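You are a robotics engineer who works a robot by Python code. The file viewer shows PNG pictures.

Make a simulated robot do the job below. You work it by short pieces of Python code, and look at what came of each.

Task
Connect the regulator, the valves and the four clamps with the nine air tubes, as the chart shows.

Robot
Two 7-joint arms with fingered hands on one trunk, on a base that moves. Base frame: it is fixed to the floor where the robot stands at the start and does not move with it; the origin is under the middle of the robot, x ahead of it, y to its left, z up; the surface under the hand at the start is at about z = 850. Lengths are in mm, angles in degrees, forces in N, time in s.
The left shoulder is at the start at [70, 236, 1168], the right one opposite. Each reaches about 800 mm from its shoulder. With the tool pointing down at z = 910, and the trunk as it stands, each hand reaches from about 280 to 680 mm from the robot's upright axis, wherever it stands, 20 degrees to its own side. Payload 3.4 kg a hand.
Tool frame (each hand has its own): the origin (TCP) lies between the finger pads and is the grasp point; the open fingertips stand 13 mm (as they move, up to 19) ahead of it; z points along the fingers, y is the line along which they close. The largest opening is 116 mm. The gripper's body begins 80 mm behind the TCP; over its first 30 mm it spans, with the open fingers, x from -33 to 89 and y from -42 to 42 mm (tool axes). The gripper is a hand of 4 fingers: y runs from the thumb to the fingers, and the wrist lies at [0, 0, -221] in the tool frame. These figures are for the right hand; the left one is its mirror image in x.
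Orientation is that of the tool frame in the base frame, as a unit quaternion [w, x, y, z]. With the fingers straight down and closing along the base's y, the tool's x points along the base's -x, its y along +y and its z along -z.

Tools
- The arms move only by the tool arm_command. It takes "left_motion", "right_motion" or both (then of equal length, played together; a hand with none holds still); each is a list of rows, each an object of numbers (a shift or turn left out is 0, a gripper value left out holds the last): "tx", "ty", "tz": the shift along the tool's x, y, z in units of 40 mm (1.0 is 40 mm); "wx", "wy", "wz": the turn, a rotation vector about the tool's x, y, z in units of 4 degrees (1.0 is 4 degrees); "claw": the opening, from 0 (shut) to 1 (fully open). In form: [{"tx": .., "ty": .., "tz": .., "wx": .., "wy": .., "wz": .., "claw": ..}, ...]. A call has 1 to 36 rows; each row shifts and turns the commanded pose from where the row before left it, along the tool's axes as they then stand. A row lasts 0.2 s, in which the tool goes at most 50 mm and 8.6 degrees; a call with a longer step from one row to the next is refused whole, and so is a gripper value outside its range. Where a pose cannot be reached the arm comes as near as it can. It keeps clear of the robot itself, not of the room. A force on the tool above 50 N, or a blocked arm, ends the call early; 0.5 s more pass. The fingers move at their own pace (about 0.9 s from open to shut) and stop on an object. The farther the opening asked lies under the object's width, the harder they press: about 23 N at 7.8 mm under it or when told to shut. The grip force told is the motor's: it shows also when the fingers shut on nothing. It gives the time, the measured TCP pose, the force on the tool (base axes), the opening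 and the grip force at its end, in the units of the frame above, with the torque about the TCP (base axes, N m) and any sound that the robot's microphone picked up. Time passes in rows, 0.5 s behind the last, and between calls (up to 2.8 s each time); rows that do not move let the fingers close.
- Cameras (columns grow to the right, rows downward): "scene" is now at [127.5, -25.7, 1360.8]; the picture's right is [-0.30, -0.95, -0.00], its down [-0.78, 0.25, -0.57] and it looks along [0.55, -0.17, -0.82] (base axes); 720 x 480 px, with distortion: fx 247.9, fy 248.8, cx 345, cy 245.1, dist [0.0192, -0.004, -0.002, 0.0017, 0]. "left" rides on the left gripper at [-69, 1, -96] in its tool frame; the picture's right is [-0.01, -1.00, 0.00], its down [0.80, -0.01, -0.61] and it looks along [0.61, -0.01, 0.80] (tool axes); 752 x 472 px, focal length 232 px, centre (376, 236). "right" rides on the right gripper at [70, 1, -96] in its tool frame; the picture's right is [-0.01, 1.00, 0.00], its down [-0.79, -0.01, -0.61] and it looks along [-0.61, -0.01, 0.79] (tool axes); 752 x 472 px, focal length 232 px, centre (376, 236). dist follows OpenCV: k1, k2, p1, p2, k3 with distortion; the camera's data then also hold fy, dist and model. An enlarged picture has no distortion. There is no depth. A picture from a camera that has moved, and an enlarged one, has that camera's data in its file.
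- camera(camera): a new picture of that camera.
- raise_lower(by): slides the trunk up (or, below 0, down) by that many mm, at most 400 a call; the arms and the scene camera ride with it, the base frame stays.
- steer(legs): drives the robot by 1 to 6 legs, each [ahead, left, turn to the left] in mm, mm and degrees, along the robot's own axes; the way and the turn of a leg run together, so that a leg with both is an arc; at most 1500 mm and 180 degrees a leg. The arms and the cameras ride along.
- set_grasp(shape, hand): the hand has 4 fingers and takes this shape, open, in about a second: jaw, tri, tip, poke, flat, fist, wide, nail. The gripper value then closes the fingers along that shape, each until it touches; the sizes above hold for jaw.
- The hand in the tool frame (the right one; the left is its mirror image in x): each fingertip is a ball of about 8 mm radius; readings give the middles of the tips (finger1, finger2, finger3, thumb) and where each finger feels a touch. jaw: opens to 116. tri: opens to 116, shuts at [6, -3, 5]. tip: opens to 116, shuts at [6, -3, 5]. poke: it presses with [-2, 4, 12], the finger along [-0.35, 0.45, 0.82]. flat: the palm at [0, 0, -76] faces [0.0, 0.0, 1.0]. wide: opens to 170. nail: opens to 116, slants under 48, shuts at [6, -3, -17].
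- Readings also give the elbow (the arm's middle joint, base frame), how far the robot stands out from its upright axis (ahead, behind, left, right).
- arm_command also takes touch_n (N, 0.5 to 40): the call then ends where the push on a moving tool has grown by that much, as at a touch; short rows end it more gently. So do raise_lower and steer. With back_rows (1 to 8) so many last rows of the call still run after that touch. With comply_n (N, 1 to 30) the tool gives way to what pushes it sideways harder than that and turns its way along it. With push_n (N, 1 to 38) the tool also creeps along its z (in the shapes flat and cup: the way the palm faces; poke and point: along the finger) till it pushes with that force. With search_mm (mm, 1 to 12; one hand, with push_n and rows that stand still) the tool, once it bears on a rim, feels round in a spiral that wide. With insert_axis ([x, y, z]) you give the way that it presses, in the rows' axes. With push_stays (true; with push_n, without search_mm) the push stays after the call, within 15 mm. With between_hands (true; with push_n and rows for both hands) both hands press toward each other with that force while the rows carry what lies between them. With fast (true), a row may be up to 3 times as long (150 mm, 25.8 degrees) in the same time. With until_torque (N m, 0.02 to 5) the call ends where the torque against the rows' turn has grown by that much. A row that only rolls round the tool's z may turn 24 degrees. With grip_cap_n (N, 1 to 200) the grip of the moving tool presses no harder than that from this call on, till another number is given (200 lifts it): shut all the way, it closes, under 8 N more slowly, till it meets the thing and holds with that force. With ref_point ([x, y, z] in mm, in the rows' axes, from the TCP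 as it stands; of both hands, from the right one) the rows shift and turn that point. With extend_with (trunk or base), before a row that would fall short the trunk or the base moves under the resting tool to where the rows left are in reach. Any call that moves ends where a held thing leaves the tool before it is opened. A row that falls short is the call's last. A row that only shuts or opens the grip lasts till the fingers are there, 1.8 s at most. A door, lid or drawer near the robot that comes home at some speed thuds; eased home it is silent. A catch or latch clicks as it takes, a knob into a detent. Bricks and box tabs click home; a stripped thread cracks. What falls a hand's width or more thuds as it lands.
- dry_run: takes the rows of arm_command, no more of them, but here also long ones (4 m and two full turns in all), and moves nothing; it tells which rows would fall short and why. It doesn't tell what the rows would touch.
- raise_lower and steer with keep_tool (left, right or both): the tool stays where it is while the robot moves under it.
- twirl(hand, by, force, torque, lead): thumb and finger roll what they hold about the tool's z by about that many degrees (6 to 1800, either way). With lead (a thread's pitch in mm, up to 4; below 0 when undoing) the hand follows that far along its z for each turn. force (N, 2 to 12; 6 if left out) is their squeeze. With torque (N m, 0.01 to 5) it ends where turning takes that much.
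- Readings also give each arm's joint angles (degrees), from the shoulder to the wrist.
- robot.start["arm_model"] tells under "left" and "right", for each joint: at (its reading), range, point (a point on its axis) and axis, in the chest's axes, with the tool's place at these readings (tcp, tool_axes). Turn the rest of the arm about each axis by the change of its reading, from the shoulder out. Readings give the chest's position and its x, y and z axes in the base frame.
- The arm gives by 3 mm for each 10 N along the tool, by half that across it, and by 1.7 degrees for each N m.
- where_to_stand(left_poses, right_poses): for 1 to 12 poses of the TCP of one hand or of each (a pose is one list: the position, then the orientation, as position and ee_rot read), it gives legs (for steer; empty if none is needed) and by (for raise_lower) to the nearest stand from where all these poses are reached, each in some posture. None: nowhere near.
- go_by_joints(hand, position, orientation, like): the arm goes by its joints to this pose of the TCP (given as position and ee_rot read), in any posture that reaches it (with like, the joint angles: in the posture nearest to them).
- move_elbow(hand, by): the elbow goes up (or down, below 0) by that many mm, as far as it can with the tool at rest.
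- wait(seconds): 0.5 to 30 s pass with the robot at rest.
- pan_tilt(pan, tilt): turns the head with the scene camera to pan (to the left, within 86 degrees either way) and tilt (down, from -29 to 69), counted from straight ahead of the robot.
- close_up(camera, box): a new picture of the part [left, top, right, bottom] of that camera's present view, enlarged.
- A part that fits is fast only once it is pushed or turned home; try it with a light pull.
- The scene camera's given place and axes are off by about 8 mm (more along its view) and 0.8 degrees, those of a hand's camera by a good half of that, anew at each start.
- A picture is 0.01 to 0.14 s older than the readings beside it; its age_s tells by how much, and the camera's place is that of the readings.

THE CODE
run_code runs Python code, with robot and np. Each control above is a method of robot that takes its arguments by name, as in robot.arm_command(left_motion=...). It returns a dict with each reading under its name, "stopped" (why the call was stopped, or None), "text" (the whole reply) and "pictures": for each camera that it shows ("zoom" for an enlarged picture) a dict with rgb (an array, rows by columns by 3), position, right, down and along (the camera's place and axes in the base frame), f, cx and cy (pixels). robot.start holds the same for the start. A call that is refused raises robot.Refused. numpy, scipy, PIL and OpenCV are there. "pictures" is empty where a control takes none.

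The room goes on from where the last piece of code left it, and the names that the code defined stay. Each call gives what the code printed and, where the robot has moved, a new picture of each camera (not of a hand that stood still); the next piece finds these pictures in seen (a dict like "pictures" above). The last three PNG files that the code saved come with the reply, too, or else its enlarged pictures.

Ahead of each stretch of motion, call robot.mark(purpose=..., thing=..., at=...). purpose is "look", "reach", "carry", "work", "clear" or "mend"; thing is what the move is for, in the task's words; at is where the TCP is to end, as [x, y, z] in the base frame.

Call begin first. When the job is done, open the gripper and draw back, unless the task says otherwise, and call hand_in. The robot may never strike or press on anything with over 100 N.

Request:
begin()

```text
The code runs in /workdir/runs/start0.
time: 0.0
left_position: [411.5, -0.3, 1183.3]
left_ee_rot: [-0.001, 0.0, 1.0, 0.001]
left_ft_force: [0.9, 0.0, -0.1]
left_torque: [0.02, -0.01, 0.0]
left_grip_width: 115.9
left_grip_force: 0.0
left_shape: jaw
left_fingertips: [[-18.3, 66.1, 5.5], [19.0, 66.3, 4.6], [19.5, -66.0, 4.3], [-19.5, -65.5, 4.8]]
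left_joint angles: [109.5, 10.6, -70.0, 81.1, -73.0, 115.2, -12.2]
left_elbow: [324.9, 261.7, 1268.3]
right_position: [324.4, -464.9, 1216.8]
right_ee_rot: [-0.001, 0.0, 1.0, 0.0]
right_ft_force: [0.1, 0.7, 0.3]
right_torque: [-0.03, 0.01, 0.01]
right_grip_width: 115.9
right_grip_force: 0.0
right_shape: jaw
right_fingertips: [[18.3, 65.4, 5.1], [-19.2, 65.4, 4.9], [-19.6, -66.2, 5.2], [19.3, -66.1, 5.1]]
right_joint angles: [20.3, 116.4, 8.3, 94.7, 120.1, -115.3, -81.3]
right_elbow: [54.2, -480.6, 1295.4]
trunk travel left (down, up): [-675.0, 265.0]
robot x, y, heading: [2.7, 0.3, 0.0]
stands out: [507.0, 263.0, 328.0, 549.0]
chest position: [3.4, -2.0, 1168.3]
chest axes: [[1.0, 0.0, -0.0021], [0.0, 1.0, 0.0016], [0.0021, -0.0016, 1.0]]
head pan, tilt: [-17.5, 54.9]
at 0 s; pictures: scene, right, left
```

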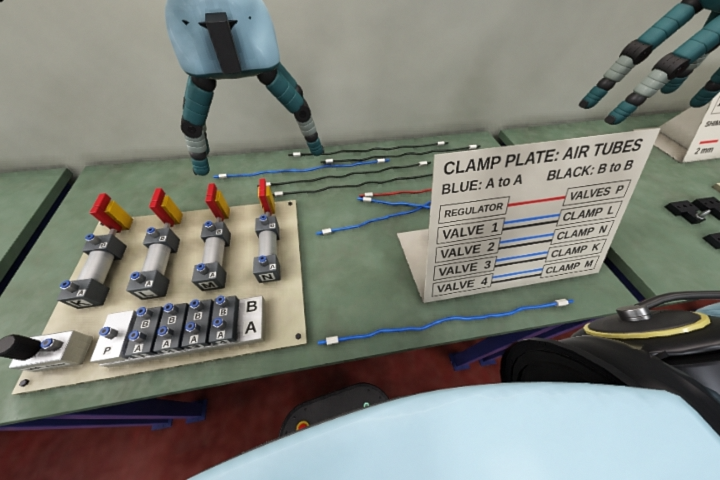

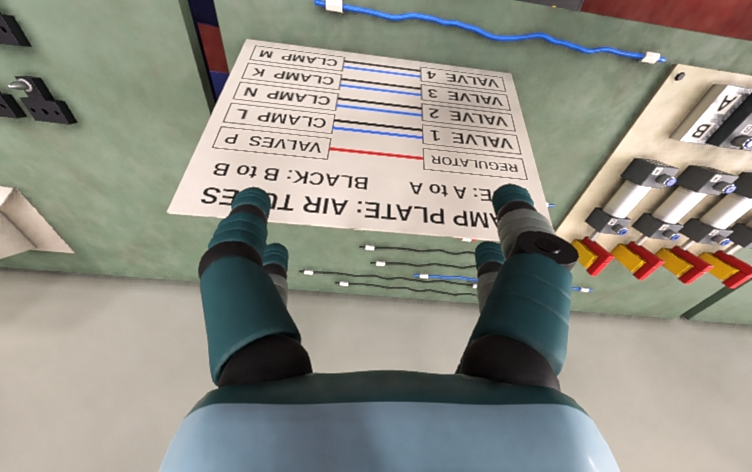

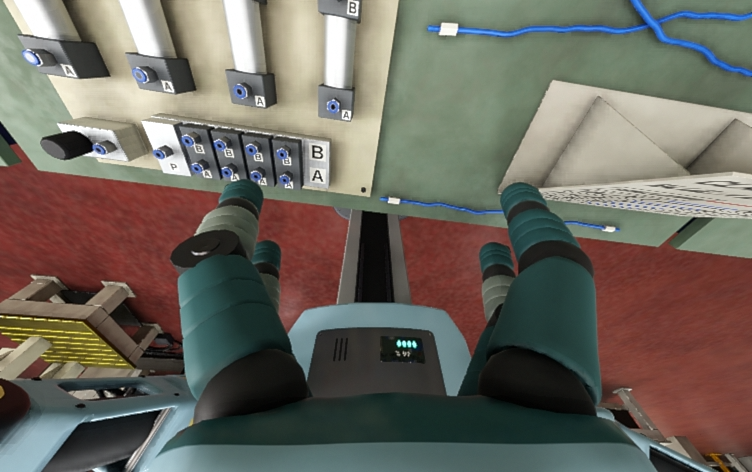

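```python
import json
print(robot.start.keys())
print(robot.start["arm_model"])
for k,v in robot.start["pictures"].items():
    print(k,{a:b for a,b in v.items() if a!='rgb'})
from PIL import Image
def sv(p,name): Image.fromarray(p['rgb']).save(name)
r=robot.close_up(camera="scene",box=[0,160,330,400]); sv(r['pictures']['zoom'],'a.png'); print(r['text'])
r=robot.close_up(camera="scene",box=[200,120,500,260]); sv(r['pictures']['zoom'],'b.png')
r=robot.close_up(camera="scene",box=[300,110,680,360]); sv(r['pictures']['zoom'],'c.png')
```

```text
dict_keys(['stopped', 'text', 'time', 'left_position', 'left_ee_rot', 'left_ft_force', 'left_torque', 'left_grip_width', 'left_grip_force', 'left_shape', 'left_fingertips', 'left_joint angles', 'left_elbow', 'right_position', 'right_ee_rot', 'right_ft_force', 'right_torque', 'right_grip_width', 'right_grip_force', 'right_shape', 'right_fingertips', 'right_joint angles', 'right_elbow', 'trunk travel left (down, up)', 'robot x, y, heading', 'stands out', 'chest position', 'chest axes', 'head pan, tilt', 'pictures', 'arm_model'])
{'left': {'at': [109.46, 10.57, -69.97, 81.14, -73.03, 115.18, -12.19], 'range': [[-66.0, 170.0], [-23.0, 147.0], [-147.0, 147.0], [2.0, 144.0], [-164.0, 164.0], [-115.0, 115.0], [-172.0, 172.0]], 'point': [[67.6, 171.0, 0.0], [67.6, 237.9, -0.1], [143.6, 253.0, 26.9], [322.2, 261.8, 100.8], [366.7, 185.3, 150.0], [405.9, 2.9, 238.4], [406.0, 2.8, 183.4]], 'axis': [[0.0, -1.0, 0.0016], [-0.3351, 0.0015, 0.9422], [-0.9262, -0.184, -0.3291], [0.374, -0.338, -0.8636], [-0.1897, 0.8836, -0.428], [0.9774, 0.2112, 0.0027], [-0.0033, 0.0022, 1.0]], 'slides': [False, False, False, False, False, False, False], 'tcp': [406.6, 2.4, 16.9], 'tool_axes': [[-1.0, 0.0, -0.0033], [0.0, 1.0, -0.0022], [0.0033, -0.0022, -1.0]]},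 'right': {'at': [20.31, 116.4, 8.27, 94.7, 120.09, -115.32, -81.29], 'range': [[-66.0, 170.0], [-23.0, 147.0], [-147.0, 147.0], [2.0, 144.0], [-164.0, 164.0], [-115.0, 115.0], [-172.0, 172.0]], 'point': [[67.6, -167.4, 0.5], [67.6, -234.3, 0.6], [54.8, -307.7, 34.9], [50.4, -477.2, 128.3], [134.7, -489.2, 183.1], [318.8, -460.8, 271.9], [319.0, -460.9, 216.9]], 'axis': [[0.0, -1.0, 0.0016], [-0.9371, -0.0005, -0.3491], [-0.1552, -0.8951, 0.4181], [-0.4442, 0.4412, 0.7797], [0.8921, 0.1379, 0.4302], [0.1515, -0.9885, 0.0027], [0.0031, -0.0022, -1.0]], 'slides': [False, False, False, False, False, False, False], 'tcp': [319.5, -461.3, 50.5], 'tool_axes': [[-1.0, 0.0, -0.0031], [0.0, 1.0, -0.0022], [0.0031, -0.0022, -1.0]]}}
scene {'position': array([ 127.5,  -25.7, 1360.8]), 'right': array([-3.013e-01, -9.535e-01, -9.000e-04]), 'down': array([-0.7809,  0.2473, -0.5737]), 'along': array([ 0.5472, -0.1722, -0.8191]), 'f': 247.9, 'cx': 345.0, 'cy': 245.1, 'fy': 248.8, 'dist': array([ 0.0192, -0.004 , -0.002 ,  0.0017,  0.    ]), 'model': 'radial', 'age_s': 0.035}
right {'position': array([ 254.5, -465.4, 1312.1]), 'right': array([0.0091, 1.    , 0.0013]), 'down': array([ 0.7955, -0.0081,  0.6059]), 'along': array([ 0.6059, -0.0045, -0.7955]), 'f': 231.8, 'cx': 376.0, 'cy': 236.0, 'age_s': 0.02}
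left {'position': array([4.8150e+02, 3.0000e-01, 1.2785e+03]), 'right': array([ 0.01  , -1.    , -0.0025]), 'down': array([-0.7939, -0.0094,  0.608 ]), 'along': array([-0.608 , -0.0041, -0.7939]), 'f': 231.8, 'cx': 376.0, 'cy': 236.0, 'age_s': 0.03}
2.02 times; it has an f, cx and cy of its own
at 0 s; pictures: a.png, b.png, c.png
```

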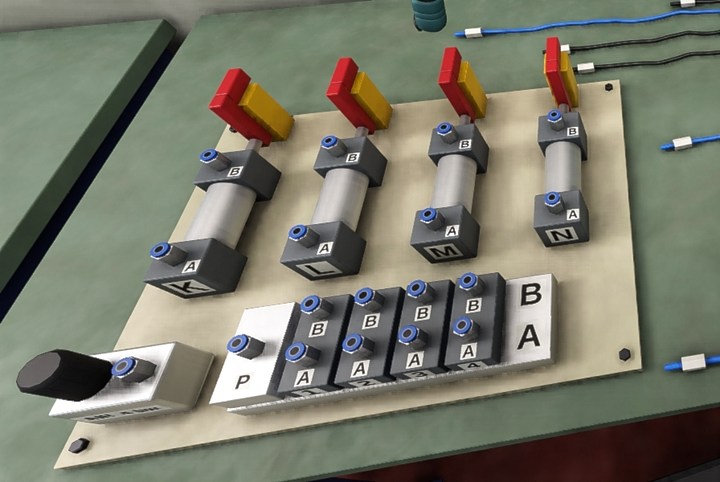

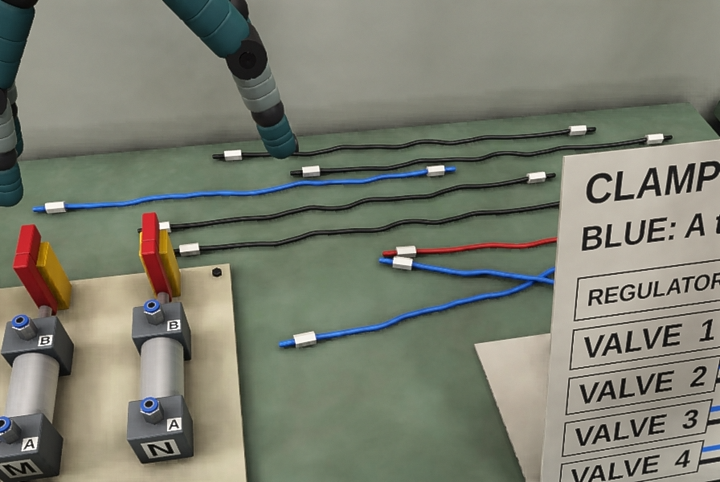

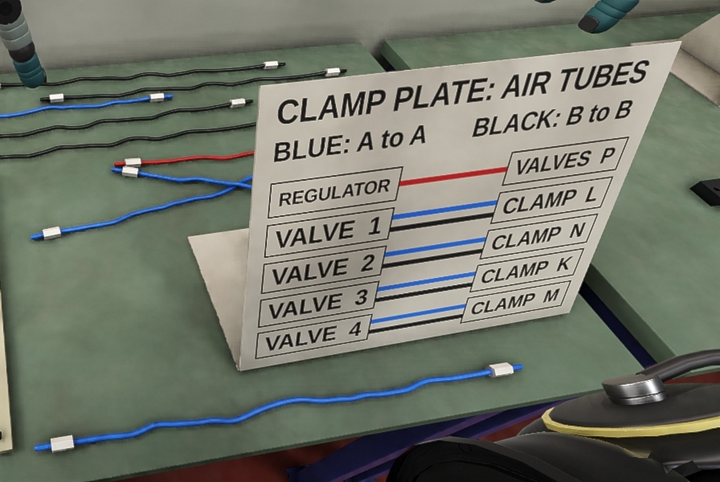

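```python
def cu(cam,box,name):
    r=robot.close_up(camera=cam,box=box); p=r['pictures']['zoom']; sv(p,name); return p
Z={}
Z['s1']=cu("scene",[90,285,270,375],'a.png')
Z['l1']=cu("left",[130,100,350,210],'b.png')
Z['s2']=cu("scene",[305,320,365,360],'c.png')
for k in Z: print(k,{a:b for a,b in Z[k].items() if a!='rgb'},Z[k]['rgb'].shape)
```

```text
s1 {'position': array([ 127.5,  -25.7, 1360.8]), 'right': array([-3.013e-01, -9.535e-01, -9.000e-04]), 'down': array([-0.7809,  0.2473, -0.5737]), 'along': array([ 0.5472, -0.1722, -0.8191]), 'f': 1005.2, 'cx': 1023.8, 'cy': -101.8, 'age_s': 0.035} (482, 720, 3)
l1 {'position': array([4.8150e+02, 3.0000e-01, 1.2785e+03]), 'right': array([ 0.01  , -1.    , -0.0025]), 'down': array([-0.7939, -0.0094,  0.608 ]), 'along': array([-0.608 , -0.0041, -0.7939]), 'f': 792.3, 'cx': 840.9, 'cy': 512.9, 'age_s': 0.03} (472, 752, 3)
s2 {'position': array([ 127.5,  -25.7, 1360.8]), 'right': array([-3.013e-01, -9.535e-01, -9.000e-04]), 'down': array([-0.7809,  0.2473, -0.5737]), 'along': array([ 0.5472, -0.1722, -0.8191]), 'f': 2974.3, 'cx': 480.6, 'cy': -892.7, 'age_s': 0.035} (482, 720, 3)
at 0 s; pictures: a.png, b.png, c.png
```

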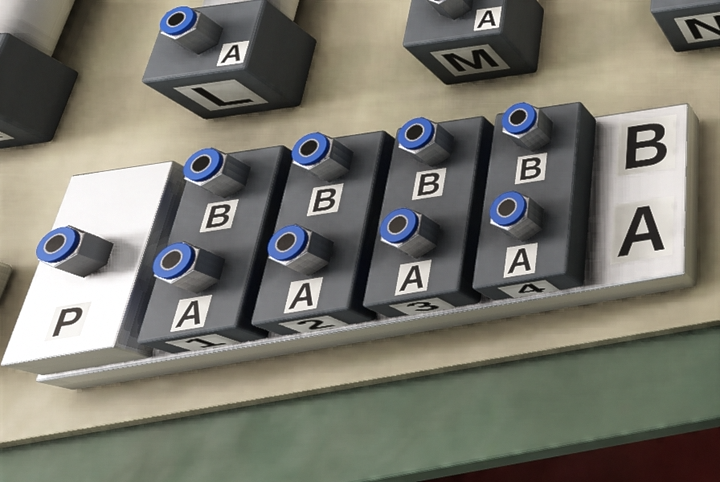

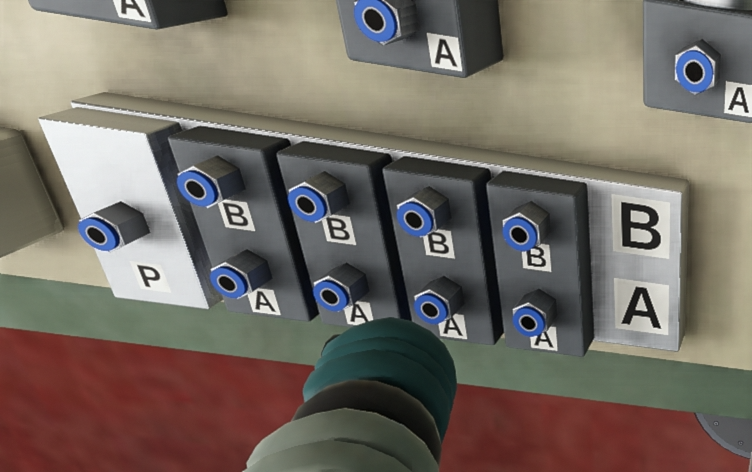

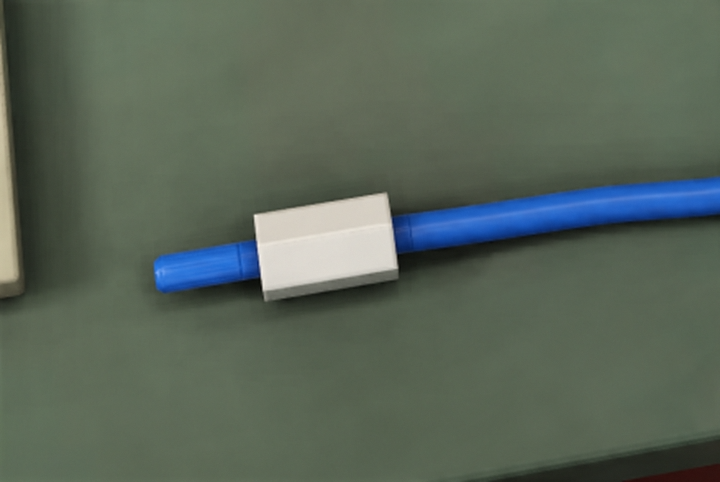

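```python
Z['s3']=cu("scene",[0,215,180,365],'a.png')
Z['l2']=cu("left",[0,0,260,180],'b.png')
Z['r1']=cu("right",[552,50,752,290],'c.png')
```

```text
at 0 s; pictures: a.png, b.png, c.png
```

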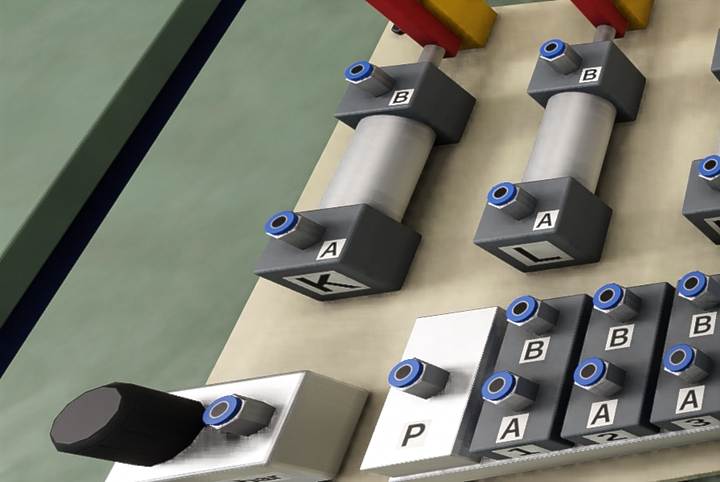

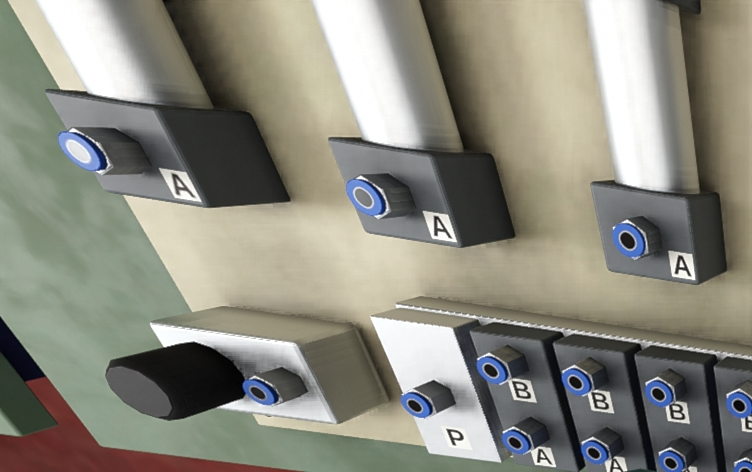

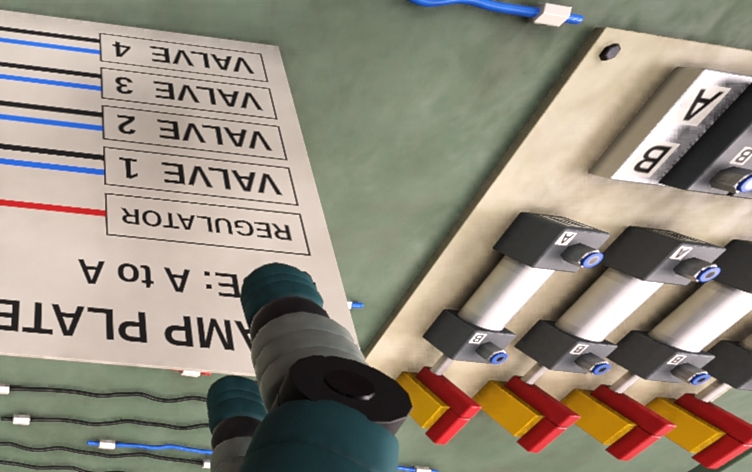

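```python
Z['r2']=cu("right",[280,200,620,320],'a.png')
Z['l3']=cu("left",[400,0,752,240],'b.png')
Z['l4']=cu("left",[420,10,480,50],'c.png')
```

```text
at 0 s; pictures: a.png, b.png, c.png
```

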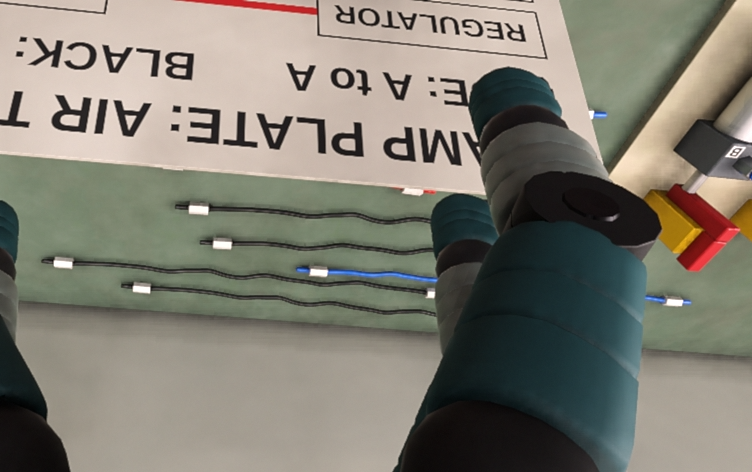

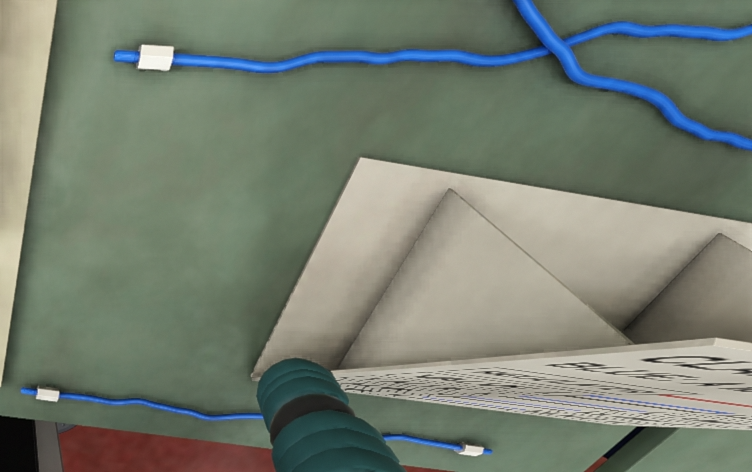

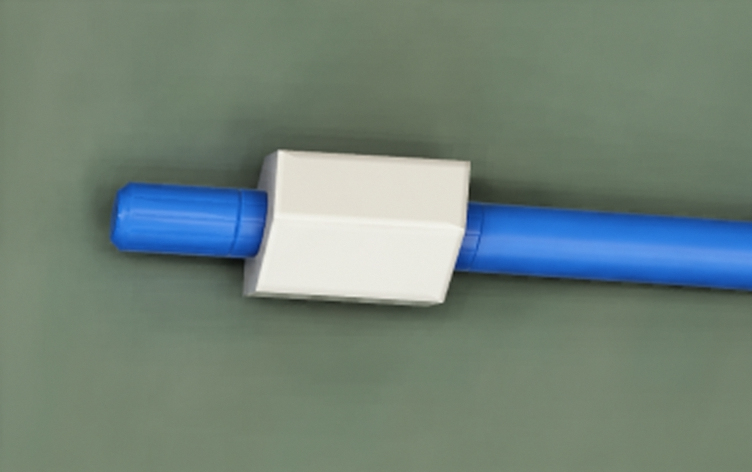

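```python
import cv2
from scipy.spatial.transform import Rotation as Rot
np.set_printoptions(precision=2,suppress=True,linewidth=160)
def camR(p):
    M=np.array([p['right'],p['down'],p['along']]).T
    U,_,Vt=np.linalg.svd(M); return U@Vt
def ray(p,u,v):
    if 'dist' in p and p.get('dist') is not None:
        K=np.array([[p['f'],0,p['cx']],[0,p['fy'],p['cy']],[0,0,1]])
        x,y=cv2.undistortPoints(np.array([[[u,v]]],float),K,np.array(p['dist']))[0,0]
    else:
        x=(u-p['cx'])/p['f']; y=(v-p['cy'])/p['f']
    d=camR(p)@np.array([x,y,1.]); return np.array(p['position'],float),d/np.linalg.norm(d)
def onz(p,u,v,z):
    o,d=ray(p,u,v); return o+d*(z-o[2])/d[2]
def tri(obs):
    A=np.zeros((3,3));b=np.zeros(3);rs=[ray(*o) for o in obs]
    for o,d in rs:
        M=np.eye(3)-np.outer(d,d);A+=M;b+=M@o
    X=np.linalg.solve(A,b)
    return X,[round(float(np.linalg.norm(np.cross(X-o,d))),2) for o,d in rs]
def proj(p,X):
    c=camR(p).T@(np.array(X,float)-p['position'])
    if p.get('dist') is not None:
        K=np.array([[p['f'],0,p['cx']],[0,p['fy'],p['cy']],[0,0,1]])
        return cv2.projectPoints(c[None],np.zeros(3),np.zeros(3),K,np.array(p['dist']))[0][0,0]
    return np.array([p['cx']+p['f']*c[0]/c[2],p['cy']+p['f']*c[1]/c[2]])
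obs={
'P':[(Z['s1'],56,243),(Z['l1'],98,233)],
'1B':[(Z['s1'],202,164),(Z['l1'],197,188)],
'1A':[(Z['s1'],172,260),(Z['l1'],228,283)],
'2B':[(Z['s1'],310,148),(Z['l1'],307,204)],
'2A':[(Z['s1'],286,242),(Z['l1'],330,296)],
'3B':[(Z['s1'],415,133),(Z['l1'],414,218)],
'3A':[(Z['s1'],398,225),(Z['l1'],431,308)],
'4B':[(Z['s1'],519,118),(Z['l1'],520,233)],
'4A':[(Z['s1'],507,208),(Z['l1'],530,320)],
'R':[(Z['s3'],220,410),(Z['l2'],260,392)],
'KA':[(Z['s3'],280,222),(Z['l2'],81,150)],
'LA':[(Z['s3'],501,193),(Z['l2'],364,197)],
}
for k in obs: print(k,*tri(obs[k]))
print('blue near tip',tri([(Z['s2'],157,274),(Z['l3'],22,391),(Z['r1'],583,19)]))
print('blue tip',tri([(Z['l4'],113,217),(seen['scene'] if 'seen' in globals() and seen else robot.start['pictures']['scene'],316,234)]))
```

```text
P [366.21 321.9  934.49] [1.01, 1.01]
1B [385.4  269.49 934.29] [0.5, 0.5]
1A [344.41 275.46 934.18] [0.48, 0.48]
2B [379.34 225.76 934.  ] [0.06, 0.06]
2A [338.58 231.98 933.48] [0.16, 0.16]
3B [373.61 182.74 932.6 ] [0.24, 0.24]
3A [332.71 188.43 931.97] [0.0, 0.0]
4B [367.47 138.81 931.77] [0.54, 0.54]
4A [326.83 144.6  930.83] [0.0, 0.0]
R [372.21 405.09 935.4 ] [1.55, 1.55]
KA [478.85 403.47 940.32] [1.59, 1.59]
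LA [462.73 287.51 939.46] [0.45, 0.45]
blue near tip (array([258.  , -11.85, 860.  ]), [0.78, 2.15, 1.69])
blue tip (array([514.35, -69.11, 863.11]), [1.54, 1.54])
at 0 s; pictures: none, as the robot has not moved
```

```python
def projN(p,X):
    c=(X-p['position'])@camR(p)
    x=c[:,0]/c[:,2];y=c[:,1]/c[:,2]
    if p.get('dist') is not None:
        k1,k2,p1,p2,k3=p['dist'];r2=x*x+y*y;q=1+k1*r2+k2*r2*r2
        xd=x*q+2*p1*x*y+p2*(r2+2*x*x);yd=y*q+p1*(r2+2*y*y)+2*p2*x*y
        u=p['cx']+p['f']*xd;v=p['cy']+p['fy']*yd
        bad=(r2>5)
    else:
        u=p['cx']+p['f']*x;v=p['cy']+p['f']*y;bad=np.zeros(len(x),bool)
    bad|=c[:,2]<=1
    u[bad]=-9;v[bad]=-9
    return u,v
def ortho(p,z,xr,yr,s=1.0,grid=100):
    xs=np.arange(xr[1],xr[0],-1/s);ys=np.arange(yr[1],yr[0],-1/s)
    XX,YY=np.meshgrid(xs,ys,indexing='ij')
    u,v=projN(p,np.c_[XX.ravel(),YY.ravel(),np.full(XX.size,z)])
    im=cv2.remap(p['rgb'],u.reshape(XX.shape).astype('f4'),v.reshape(XX.shape).astype('f4'),cv2.INTER_CUBIC)
    im=np.ascontiguousarray(im)
    if grid:
        for x in range(int(np.ceil(xr[0]/grid))*grid,int(xr[1])+1,grid):
            r=int((xr[1]-x)*s);cv2.line(im,(0,r),(im.shape[1],r),(255,255,0),1);cv2.putText(im,str(x),(2,r-2),0,0.4,(255,255,0),1)
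        for y in range(int(np.ceil(yr[0]/grid))*grid,int(yr[1])+1,grid):
            c=int((yr[1]-y)*s);cv2.line(im,(c,0),(c,im.shape[0]),(255,255,0),1);cv2.putText(im,str(y),(c+2,12),0,0.4,(255,255,0),1)
    return im
S0=robot.start['pictures']
Image.fromarray(ortho(S0['scene'],860,(100,1000),(-800,650),0.9)).save('a.png')
Image.fromarray(ortho(S0['right'],860,(100,1000),(-800,650),0.9)).save('b.png')
Image.fromarray(ortho(S0['left'],860,(100,1000),(-800,650),0.9)).save('c.png')
```

```text
at 0 s; pictures: a.png, b.png, c.png
```

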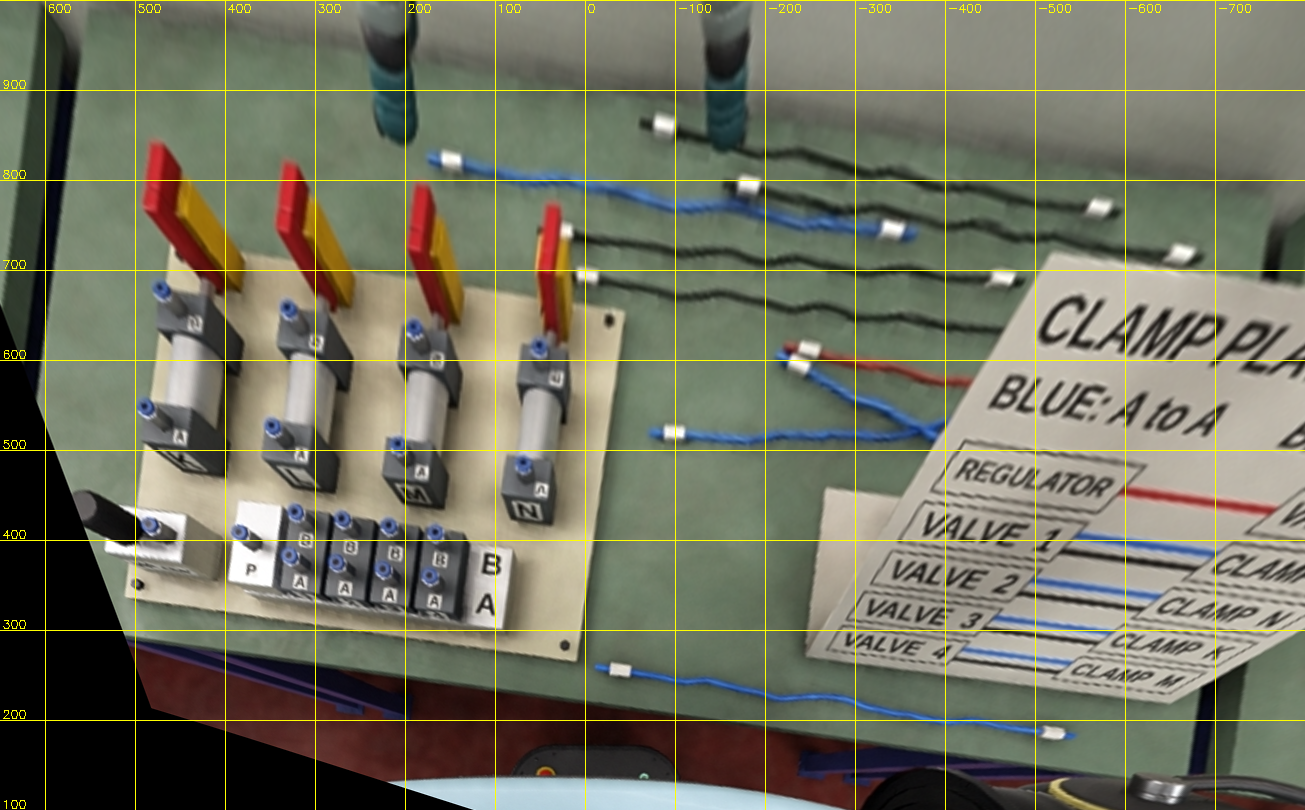

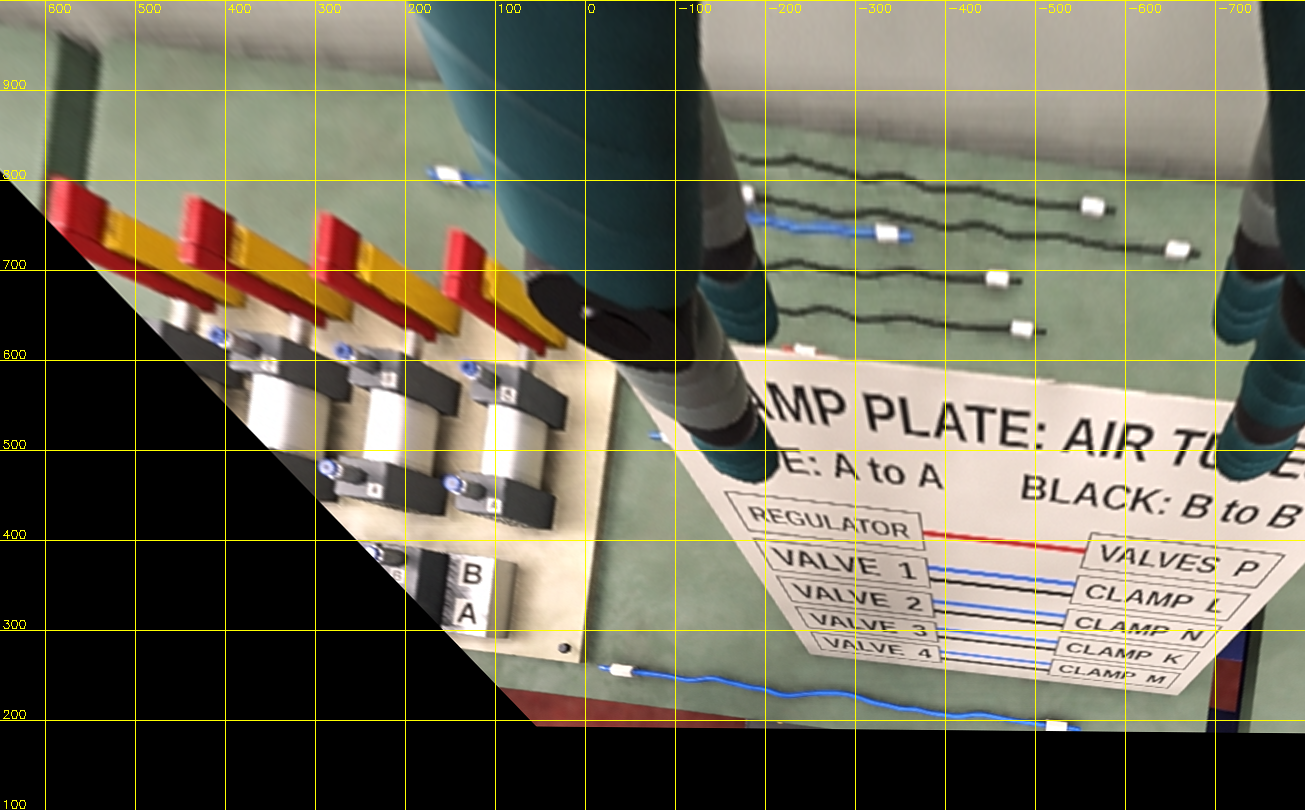

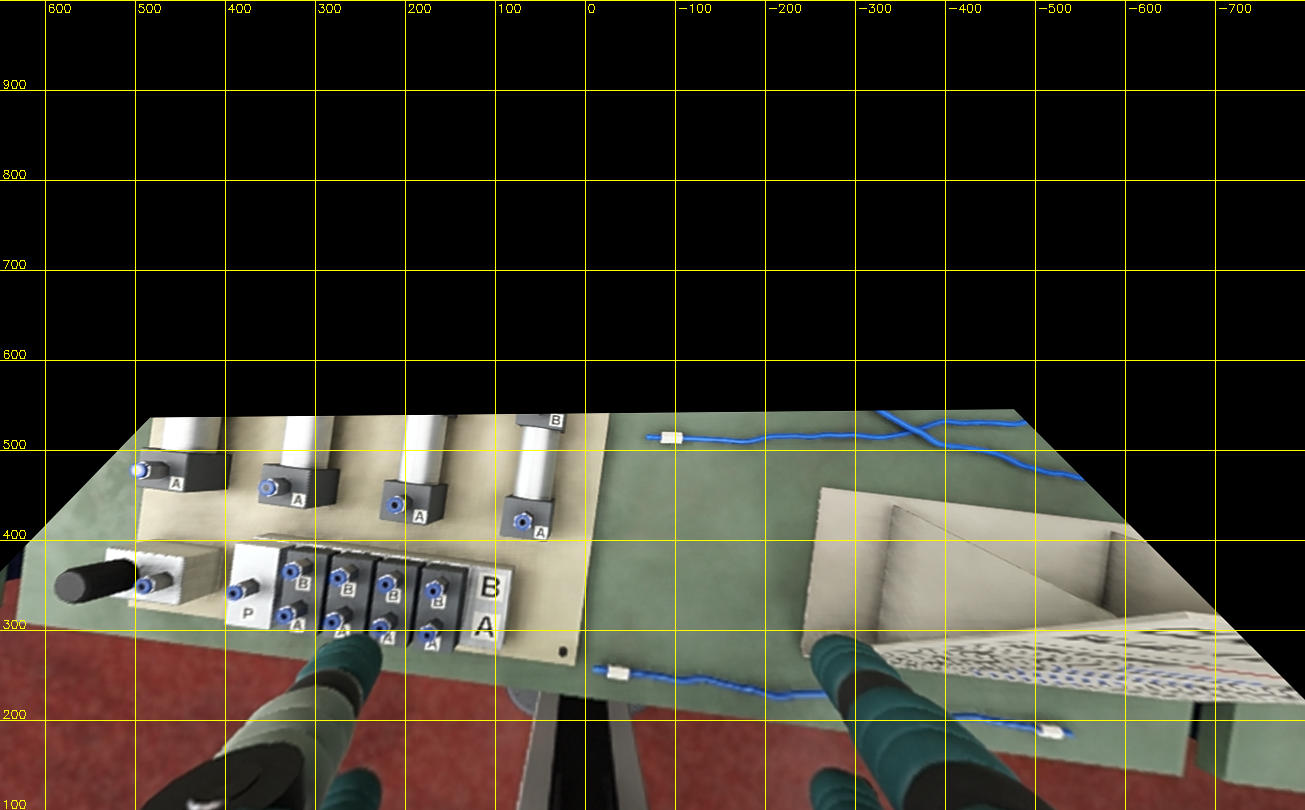

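```python
robot.mark(purpose="reach",thing="air tube sleeve",at=[411.5,-0.3,1183.3])
r=robot.set_grasp(shape="tip",hand="left"); print(r['text'])
```

```text
time: 0.9
left_position: [411.2, -0.0, 1182.9]
left_ee_rot: [-0.001, 0.0, 1.0, 0.001]
left_ft_force: [0.6, -0.2, -0.2]
left_torque: [-0.01, -0.04, 0.06]
left_grip_width: 115.9
left_grip_force: 0.1
left_shape: tip
left_fingertips: [[-18.3, 66.1, 5.5], [19.0, 66.3, 4.6], [19.5, -66.0, 4.3], [-19.5, -65.5, 4.8]]
left_joint angles: [109.4, 10.6, -70.0, 81.3, -73.0, 115.2, -12.1]
left_elbow: [324.9, 261.7, 1268.3]
right_position: [324.1, -464.6, 1217.0]
right_ee_rot: [-0.001, 0.0, 1.0, 0.0]
right_ft_force: [0.9, 0.4, -0.1]
right_torque: [0.03, 0.03, 0.0]
right_grip_width: 115.9
right_grip_force: 0.1
right_shape: jaw
right_fingertips: [[18.3, 65.4, 5.1], [-19.2, 65.4, 4.9], [-19.6, -66.2, 5.2], [19.3, -66.1, 5.1]]
right_joint angles: [20.3, 116.4, 8.3, 94.7, 120.2, -115.4, -81.3]
right_elbow: [54.2, -480.6, 1295.4]
trunk travel left (down, up): [-675.0, 265.0]
robot x, y, heading: [2.7, 0.3, 0.0]
stands out: [507.0, 263.0, 328.0, 549.0]
chest position: [3.4, -2.0, 1168.3]
chest axes: [[1.0, 0.0, -0.0021], [0.0, 1.0, 0.0016], [0.0021, -0.0016, 1.0]]
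head pan, tilt: [-17.5, 54.9]
at 1 s; pictures: scene
```

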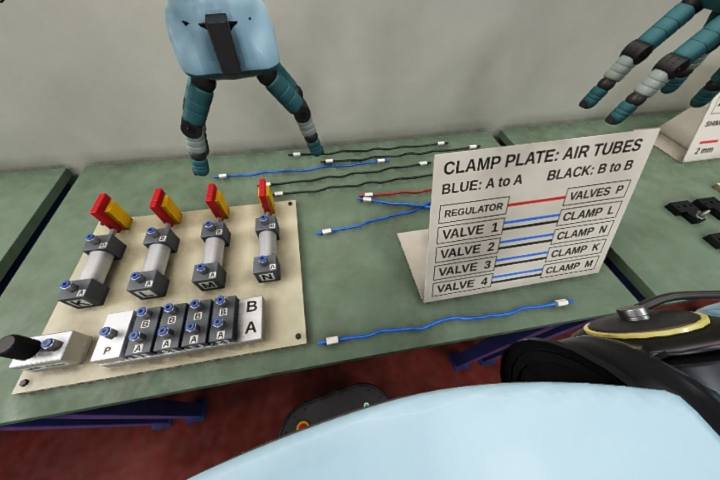

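```python
r=robot.arm_command(left_motion=[{"claw":0.25}]); print(r['text'])
```

```text
time: 3.8
left_position: [409.1, 0.5, 1183.6]
left_ee_rot: [-0.001, 0.0, 1.0, 0.001]
left_ft_force: [-0.6, 0.5, -0.2]
left_mean force: [0.06, 0.14, 0.04]
left_torque: [0.0, 0.0, 0.02]
left_grip_width: 29.7
left_grip_force: 0.0
left_shape: tip
left_fingertips: [[-19.6, 22.0, 4.8], [19.0, 22.4, 4.9], [18.4, -22.8, 5.3], [-18.6, -23.2, 3.6]]
left_joint angles: [109.5, 10.8, -69.9, 81.6, -72.8, 115.3, -11.9]
left_elbow: [325.6, 259.8, 1266.5]
right_position: [324.1, -464.5, 1217.0]
right_ee_rot: [-0.001, 0.0, 1.0, 0.0]
right_ft_force: [-0.3, 0.1, -0.2]
right_mean force: [-0.02, 0.02, -0.06]
right_torque: [0.01, 0.01, -0.02]
right_grip_width: 115.9
right_grip_force: 0.1
right_shape: jaw
right_fingertips: [[18.3, 65.4, 5.1], [-19.2, 65.4, 4.9], [-19.6, -66.2, 5.2], [19.3, -66.1, 5.1]]
right_joint angles: [20.3, 116.4, 8.3, 94.7, 120.2, -115.4, -81.3]
right_elbow: [54.2, -480.6, 1295.4]
left joints allow a turn about the tool's z of: [160.0, -220.0]
trunk travel left (down, up): [-675.0, 265.0]
robot x, y, heading: [2.7, 0.3, 0.0]
stands out: [506.0, 263.0, 329.0, 549.0]
chest position: [3.4, -2.0, 1168.3]
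chest axes: [[1.0, 0.0, -0.002], [0.0, 1.0, 0.0015], [0.002, -0.0015, 1.0]]
head pan, tilt: [-17.5, 54.9]
at 4 s; pictures: scene, left
```

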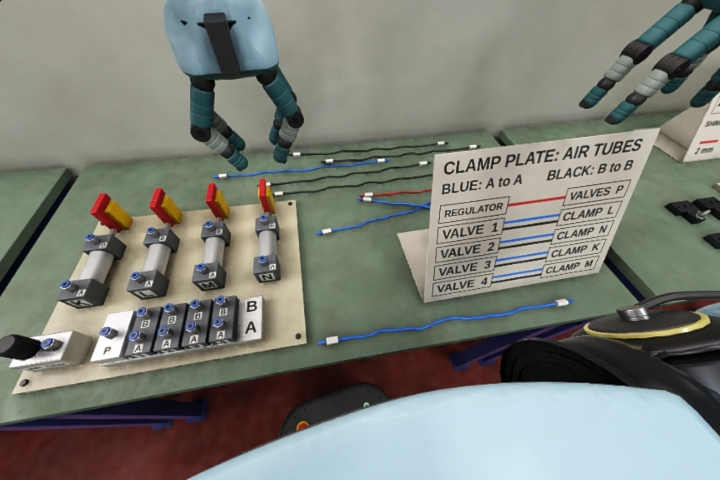

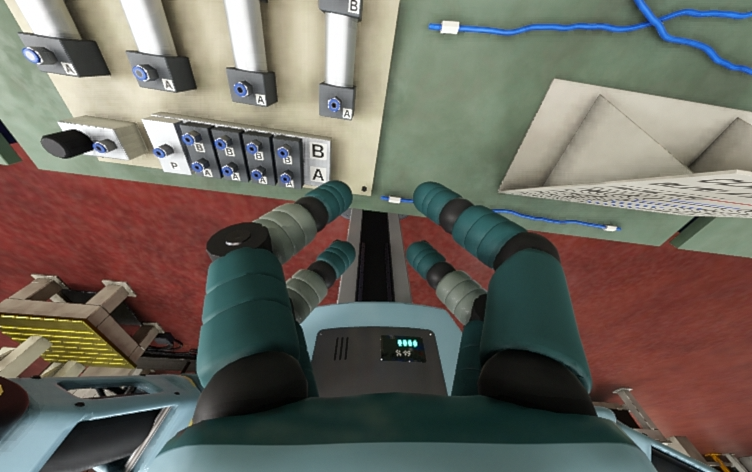

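```python
sc=S0['scene'];rc=S0['right'];lc=S0['left']
print('chart TL',tri([(sc,434,153),(rc,556,241)]),tri([(sc,434,153),(Z['l3'],716,339)]))
print('chart TR',tri([(sc,660,128),(rc,167,212)]))
print('chart BL',tri([(sc,424,303),(rc,511,73),(Z['l3'],251,378)]))
print('chart BR',tri([(sc,598,273),(rc,247,39)]))
print('chart foot',tri([(sc,397,234),(Z['l3'],360,157)]))
Z['s4']=cu("scene",[190,165,310,300],'a.png')
Z['r3']=cu("right",[570,140,720,290],'b.png')
Z['l5']=cu("left",[150,110,250,180],'c.png')
```

```text
chart TL (array([ 417.32, -267.91, 1114.42]), [2.7, 2.7]) (array([ 417.83, -265.53, 1115.18]), [2.32, 2.32])
chart TR (array([ 367.42, -672.91, 1114.4 ]), [5.01, 5.01])
chart BL (array([ 271.78, -246.25,  854.46]), [1.45, 2.19, 2.08])
chart BR (array([ 223.64, -664.2 ,  845.15]), [4.25, 4.25])
chart foot (array([ 458.57, -269.1 ,  853.39]), [1.16, 1.16])
at 4 s; pictures: a.png, b.png, c.png
```

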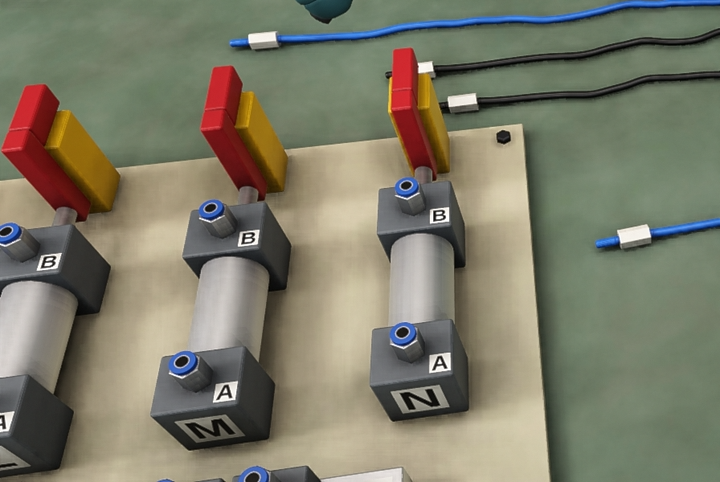

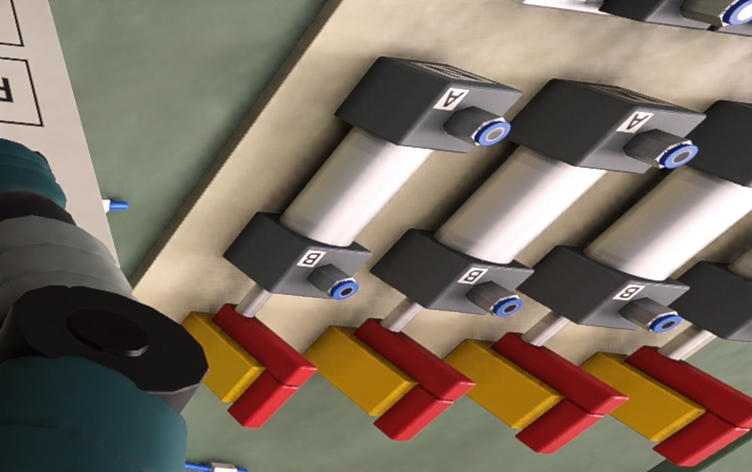

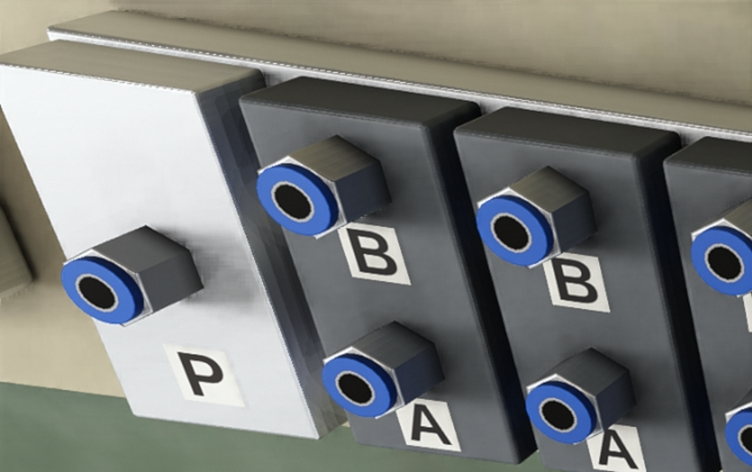

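```python
print('NA',tri([(Z['s4'],403,333),(Z['r3'],493,133),(Z['l1'],694,71)]))
print('NB',tri([(Z['s4'],406,186),(Z['r3'],344,290)]))
print('MA',tri([(Z['s4'],182,363),(Z['r3'],679,155),(Z['l1'],373,20)]))
print('MB',tri([(Z['s4'],211,209),(Z['r3'],508,307)]))
print('LB',tri([(Z['s3'],551,48),(Z['r3'],665,324)]))
print('KB',onz(Z['s3'],358,71,940))
print('red N near right top',tri([(Z['s4'],417,88),(Z['r3'],300,387)]),'far',tri([(Z['s4'],414,48),(Z['r3'],248,427)]))
print('P body corner',tri([(Z['s1'],71,175),(Z['l1'],39,118)]))
print('V4 body corner',tri([(Z['s1'],580,102),(Z['l1'],586,182)]))
print('N block corner',tri([(Z['s4'],454,378),(Z['r3'],432,111)]))
print('plate corner',tri([(sc,306,343),(lc,372,196),(Z['r1'],604,27)]))
print('knob top',tri([(Z['s3'],85,418),(Z['l2'],139,391)]))
# kinematics
AM=robot.start['arm_model']
def fk(side,q,full=False):
    m=AM[side];R=np.eye(3);t=np.zeros(3);pts=[];axs=[]
    for i in range(7):
        p=R@np.array(m['point'][i])+t;a=R@np.array(m['axis'][i]);a/=np.linalg.norm(a)
        pts.append(p);axs.append(a)
        th=np.radians(q[i]-m['at'][i]);K=np.array([[0,-a[2],a[1]],[a[2],0,-a[0]],[-a[1],a[0],0]])
        Ri=np.eye(3)+np.sin(th)*K+(1-np.cos(th))*K@K
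        R=Ri@R;t=Ri@(t-p)+p
    P=R@np.array(m['tcp'])+t;Rt=R@np.array(m['tool_axes']).T
    return (P,Rt,np.array(pts),np.array(axs)) if full else (P,Rt)
for s in ('left','right'):
    P,R,pts,axs=fk(s,AM[s]['at'],True);print(s,np.linalg.norm(pts[3]-pts[1]),np.linalg.norm(pts[5]-pts[3]),np.linalg.norm(P-pts[5]))
    print(fk(s,[0,0,0,0,0,0,0],True)[2], fk(s,[0]*7))
d=robot.dry_run(right_motion=[{"tx":-2,"ty":2,"tz":1}]);print(d)
```

```text
NA (array([431.81,  55.53, 930.73]), [2.16, 1.96, 2.55])
NB (array([542.07,  39.29, 931.4 ]), [2.16, 2.16])
MA (array([447.46, 173.8 , 931.33]), [2.9, 3.05, 2.4])
MB (array([557.52, 157.01, 932.4 ]), [2.93, 2.93])
LB (array([574.24, 275.88, 932.7 ]), [3.87, 3.87])
KB [589.38 391.1  940.  ]
red N near right top (array([596.85,  18.06, 962.49]), [0.47, 0.47]) far (array([644.34,  15.61, 955.24]), [1.44, 1.44])
P body corner (array([407.93, 336.6 , 916.73]), [1.16, 1.16])
V4 body corner (array([381.54, 117.49, 905.06]), [2.4, 2.4])
N block corner (array([421.66,  36.79, 903.49]), [7.12, 7.12])
plate corner (array([263.97,   8.21, 860.58]), [2.38, 1.73, 1.49])
knob top (array([377.55, 448.44, 952.71]), [1.5, 1.5])
left 274.90576567253004 304.9076253556149 221.50167042259523
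[[  67.6   171.      0.  ]
 [  67.61  237.9    -0.11]
 [  67.77  237.77  -82.16]
 [  96.77  237.47 -273.46]
 [  68.26  237.31 -370.62]
 [  68.65  236.95 -577.07]
 [  68.8   236.93 -632.07]] (array([  69.11,  236.61, -798.57]), array([[ 0.,  1.,  0.],
       [ 1., -0., -0.],
       [-0.,  0., -1.]]))
right 274.96097904975534 304.8417294269274 221.40167117707128
[[  67.6  -167.4     0.5 ]
 [  67.6  -234.3     0.6 ]
 [  67.71 -234.46  -81.42]
 [  96.82 -234.76 -272.8 ]
 [  68.41 -234.9  -370.  ]
 [  68.9  -235.28 -576.36]
 [  69.05 -235.34 -631.36]] (array([  69.39, -235.58, -797.76]), array([[ 0.,  1.,  0.],
       [ 1., -0., -0.],
       [-0.,  0., -1.]]))
{'stopped': None, 'text': 'every row is in reach\nright fingertips at the last pose, as now bent (base frame): [[384.0, -318.0, 1172.0], [422.0, -318.0, 1172.0], [422.0, -450.0, 1172.0], [384.0, -450.0, 1172.0]]', 'every row is in reach': '', 'right fingertips at the last pose, as now bent (base frame)': [[384.0, -318.0, 1172.0], [422.0, -318.0, 1172.0], [422.0, -450.0, 1172.0], [384.0, -450.0, 1172.0]], 'pictures': {}}
at 4 s; pictures: scene
```

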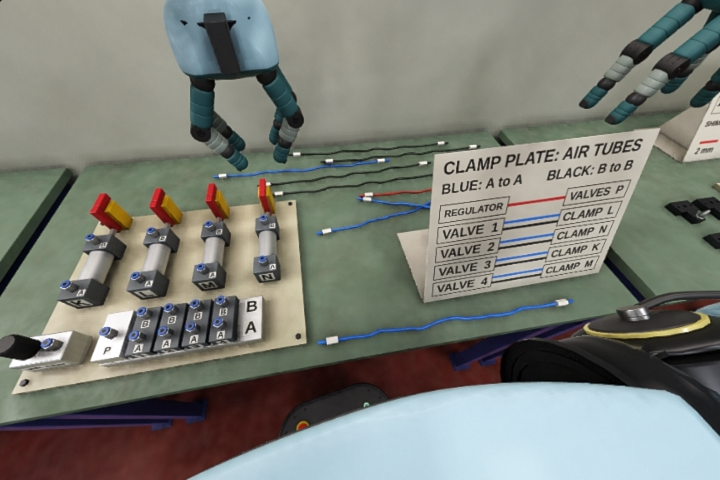

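```python
UP=np.array([0,0,1.])
def unit(v): v=np.array(v,float);return v/np.linalg.norm(v)
def hd(deg): return np.array([np.cos(np.radians(deg)),np.sin(np.radians(deg)),0.])
def q2R(q): return Rot.from_quat([q[1],q[2],q[3],q[0]]).as_matrix()
def R2q(R):
    x,y,z,w=Rot.from_matrix(R).as_quat();return [float(w),float(x),float(y),float(z)]
SG={'right':1,'left':-1}
def GP(side): return np.array([-19.*SG[side],0,5.])   # gripping pair in tool frame
def toolR(side,z,c):
    x=SG[side]*c;return np.array([x,np.cross(z,x),z]).T
def pickpose(side,G,d,a):
    s,c=np.sin(np.radians(a)),np.cos(np.radians(a));d=unit(d);n=unit(UP-d*(UP@d))
    R=toolR(side,s*d-c*n,c*d+s*n);return np.array(G,float)-R@GP(side),R
def inspose(side,G,h,a):
    s,c=np.sin(np.radians(a)),np.cos(np.radians(a));h=hd(h)
    R=toolR(side,-s*UP+c*h,-c*UP-s*h);return np.array(G,float)-R@GP(side),R
def P7(P,R): return [float(v) for v in P]+R2q(R)
T={'b1':((255,-38),83),'b2':((518,-97),90),'b3':((596,-237),60),'red':((612,-248),80),'k1':((693,-2),80),'k2':((742,27),83),'b4':((815,148),80),'k3':((790,-180),80),'k4':((860,-88),78)}
for k,(p,h) in T.items():
    for side in ('right','left'):
        P,R=pickpose(side,[*p,861],hd(h),65)
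        r=robot.where_to_stand(**{side+'_poses':[P7(P,R)]});print(k,side,r['text'])
```

```text
b1 right legs: []
by: 0.0
b1 left legs: [[0.0, -150.0, 0.0]]
by: 0.0
b2 right legs: []
by: -100.0
b2 left legs: [[75.0, -225.0, 0.0], [0.0, 0.0, -15.0]]
by: 0.0
b3 right legs: [[75.0, 0.0, 0.0]]
by: 0.0
b3 left legs: [[75.0, -300.0, 0.0], [0.0, 0.0, -15.0]]
by: -100.0
red right legs: [[75.0, -75.0, 0.0]]
by: -100.0
red left legs: [[75.0, -300.0, 0.0], [0.0, 0.0, -30.0]]
by: -100.0
k1 right legs: [[75.0, 0.0, 0.0], [0.0, 0.0, 15.0]]
by: -100.0
k1 left legs: [[75.0, -150.0, 0.0], [0.0, 0.0, -30.0]]
by: -100.0
k2 right legs: [[150.0, 150.0, 0.0], [0.0, 0.0, 30.0]]
by: 0.0
k2 left legs: [[75.0, -75.0, 0.0], [0.0, 0.0, -60.0]]
by: -100.0
b4 right legs: [[75.0, 0.0, 0.0], [0.0, 0.0, 60.0]]
by: -100.0
b4 left legs: [[75.0, -75.0, 0.0], [0.0, 0.0, -60.0]]
by: -100.0
k3 right legs: [[75.0, -225.0, 0.0], [0.0, 0.0, 60.0]]
by: -100.0
k3 left legs: [[75.0, -150.0, 0.0], [0.0, 0.0, -90.0]]
by: -100.0
k4 right legs: [[75.0, -150.0, 0.0], [0.0, 0.0, 60.0]]
by: -100.0
k4 left legs: [[75.0, -225.0, 0.0], [0.0, 0.0, -60.0]]
by: -100.0
at 4 s; pictures: scene
```

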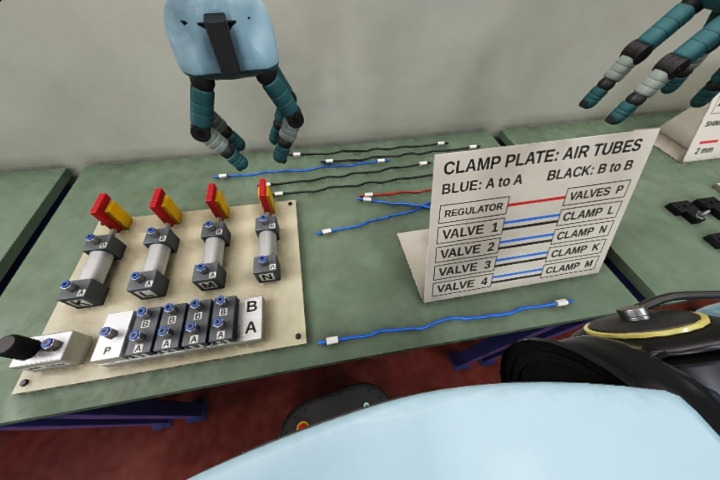

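```python
Rd=q2R([0,0,1,0])
for y in (0,200):
  for x in (700,800,850,900,950,1000,1100):
    r=robot.where_to_stand(right_poses=[P7([x,y-200,900],Rd)],left_poses=[P7([x,y+200,900],Rd)]);print(x,y,r['text'].replace('\n',' '))
cu("left",[260,180,500,420],'a.png')
cu("scene",[140,0,340,180],'b.png')
cu("scene",[200,330,520,480],'c.png')
```

```text
700 0 legs: [[150.0, 150.0, 0.0]] by: 0.0
800 0 legs: None by: None
850 0 legs: None by: None
900 0 legs: None by: None
950 0 legs: None by: None
1000 0 legs: None by: None
1100 0 legs: None by: None
700 200 legs: [[150.0, 150.0, 0.0]] by: 0.0
800 200 legs: None by: None
850 200 legs: None by: None
900 200 legs: None by: None
950 200 legs: None by: None
1000 200 legs: None by: None
1100 200 legs: None by: None
at 4 s; pictures: scene, a.png, b.png, c.png
```

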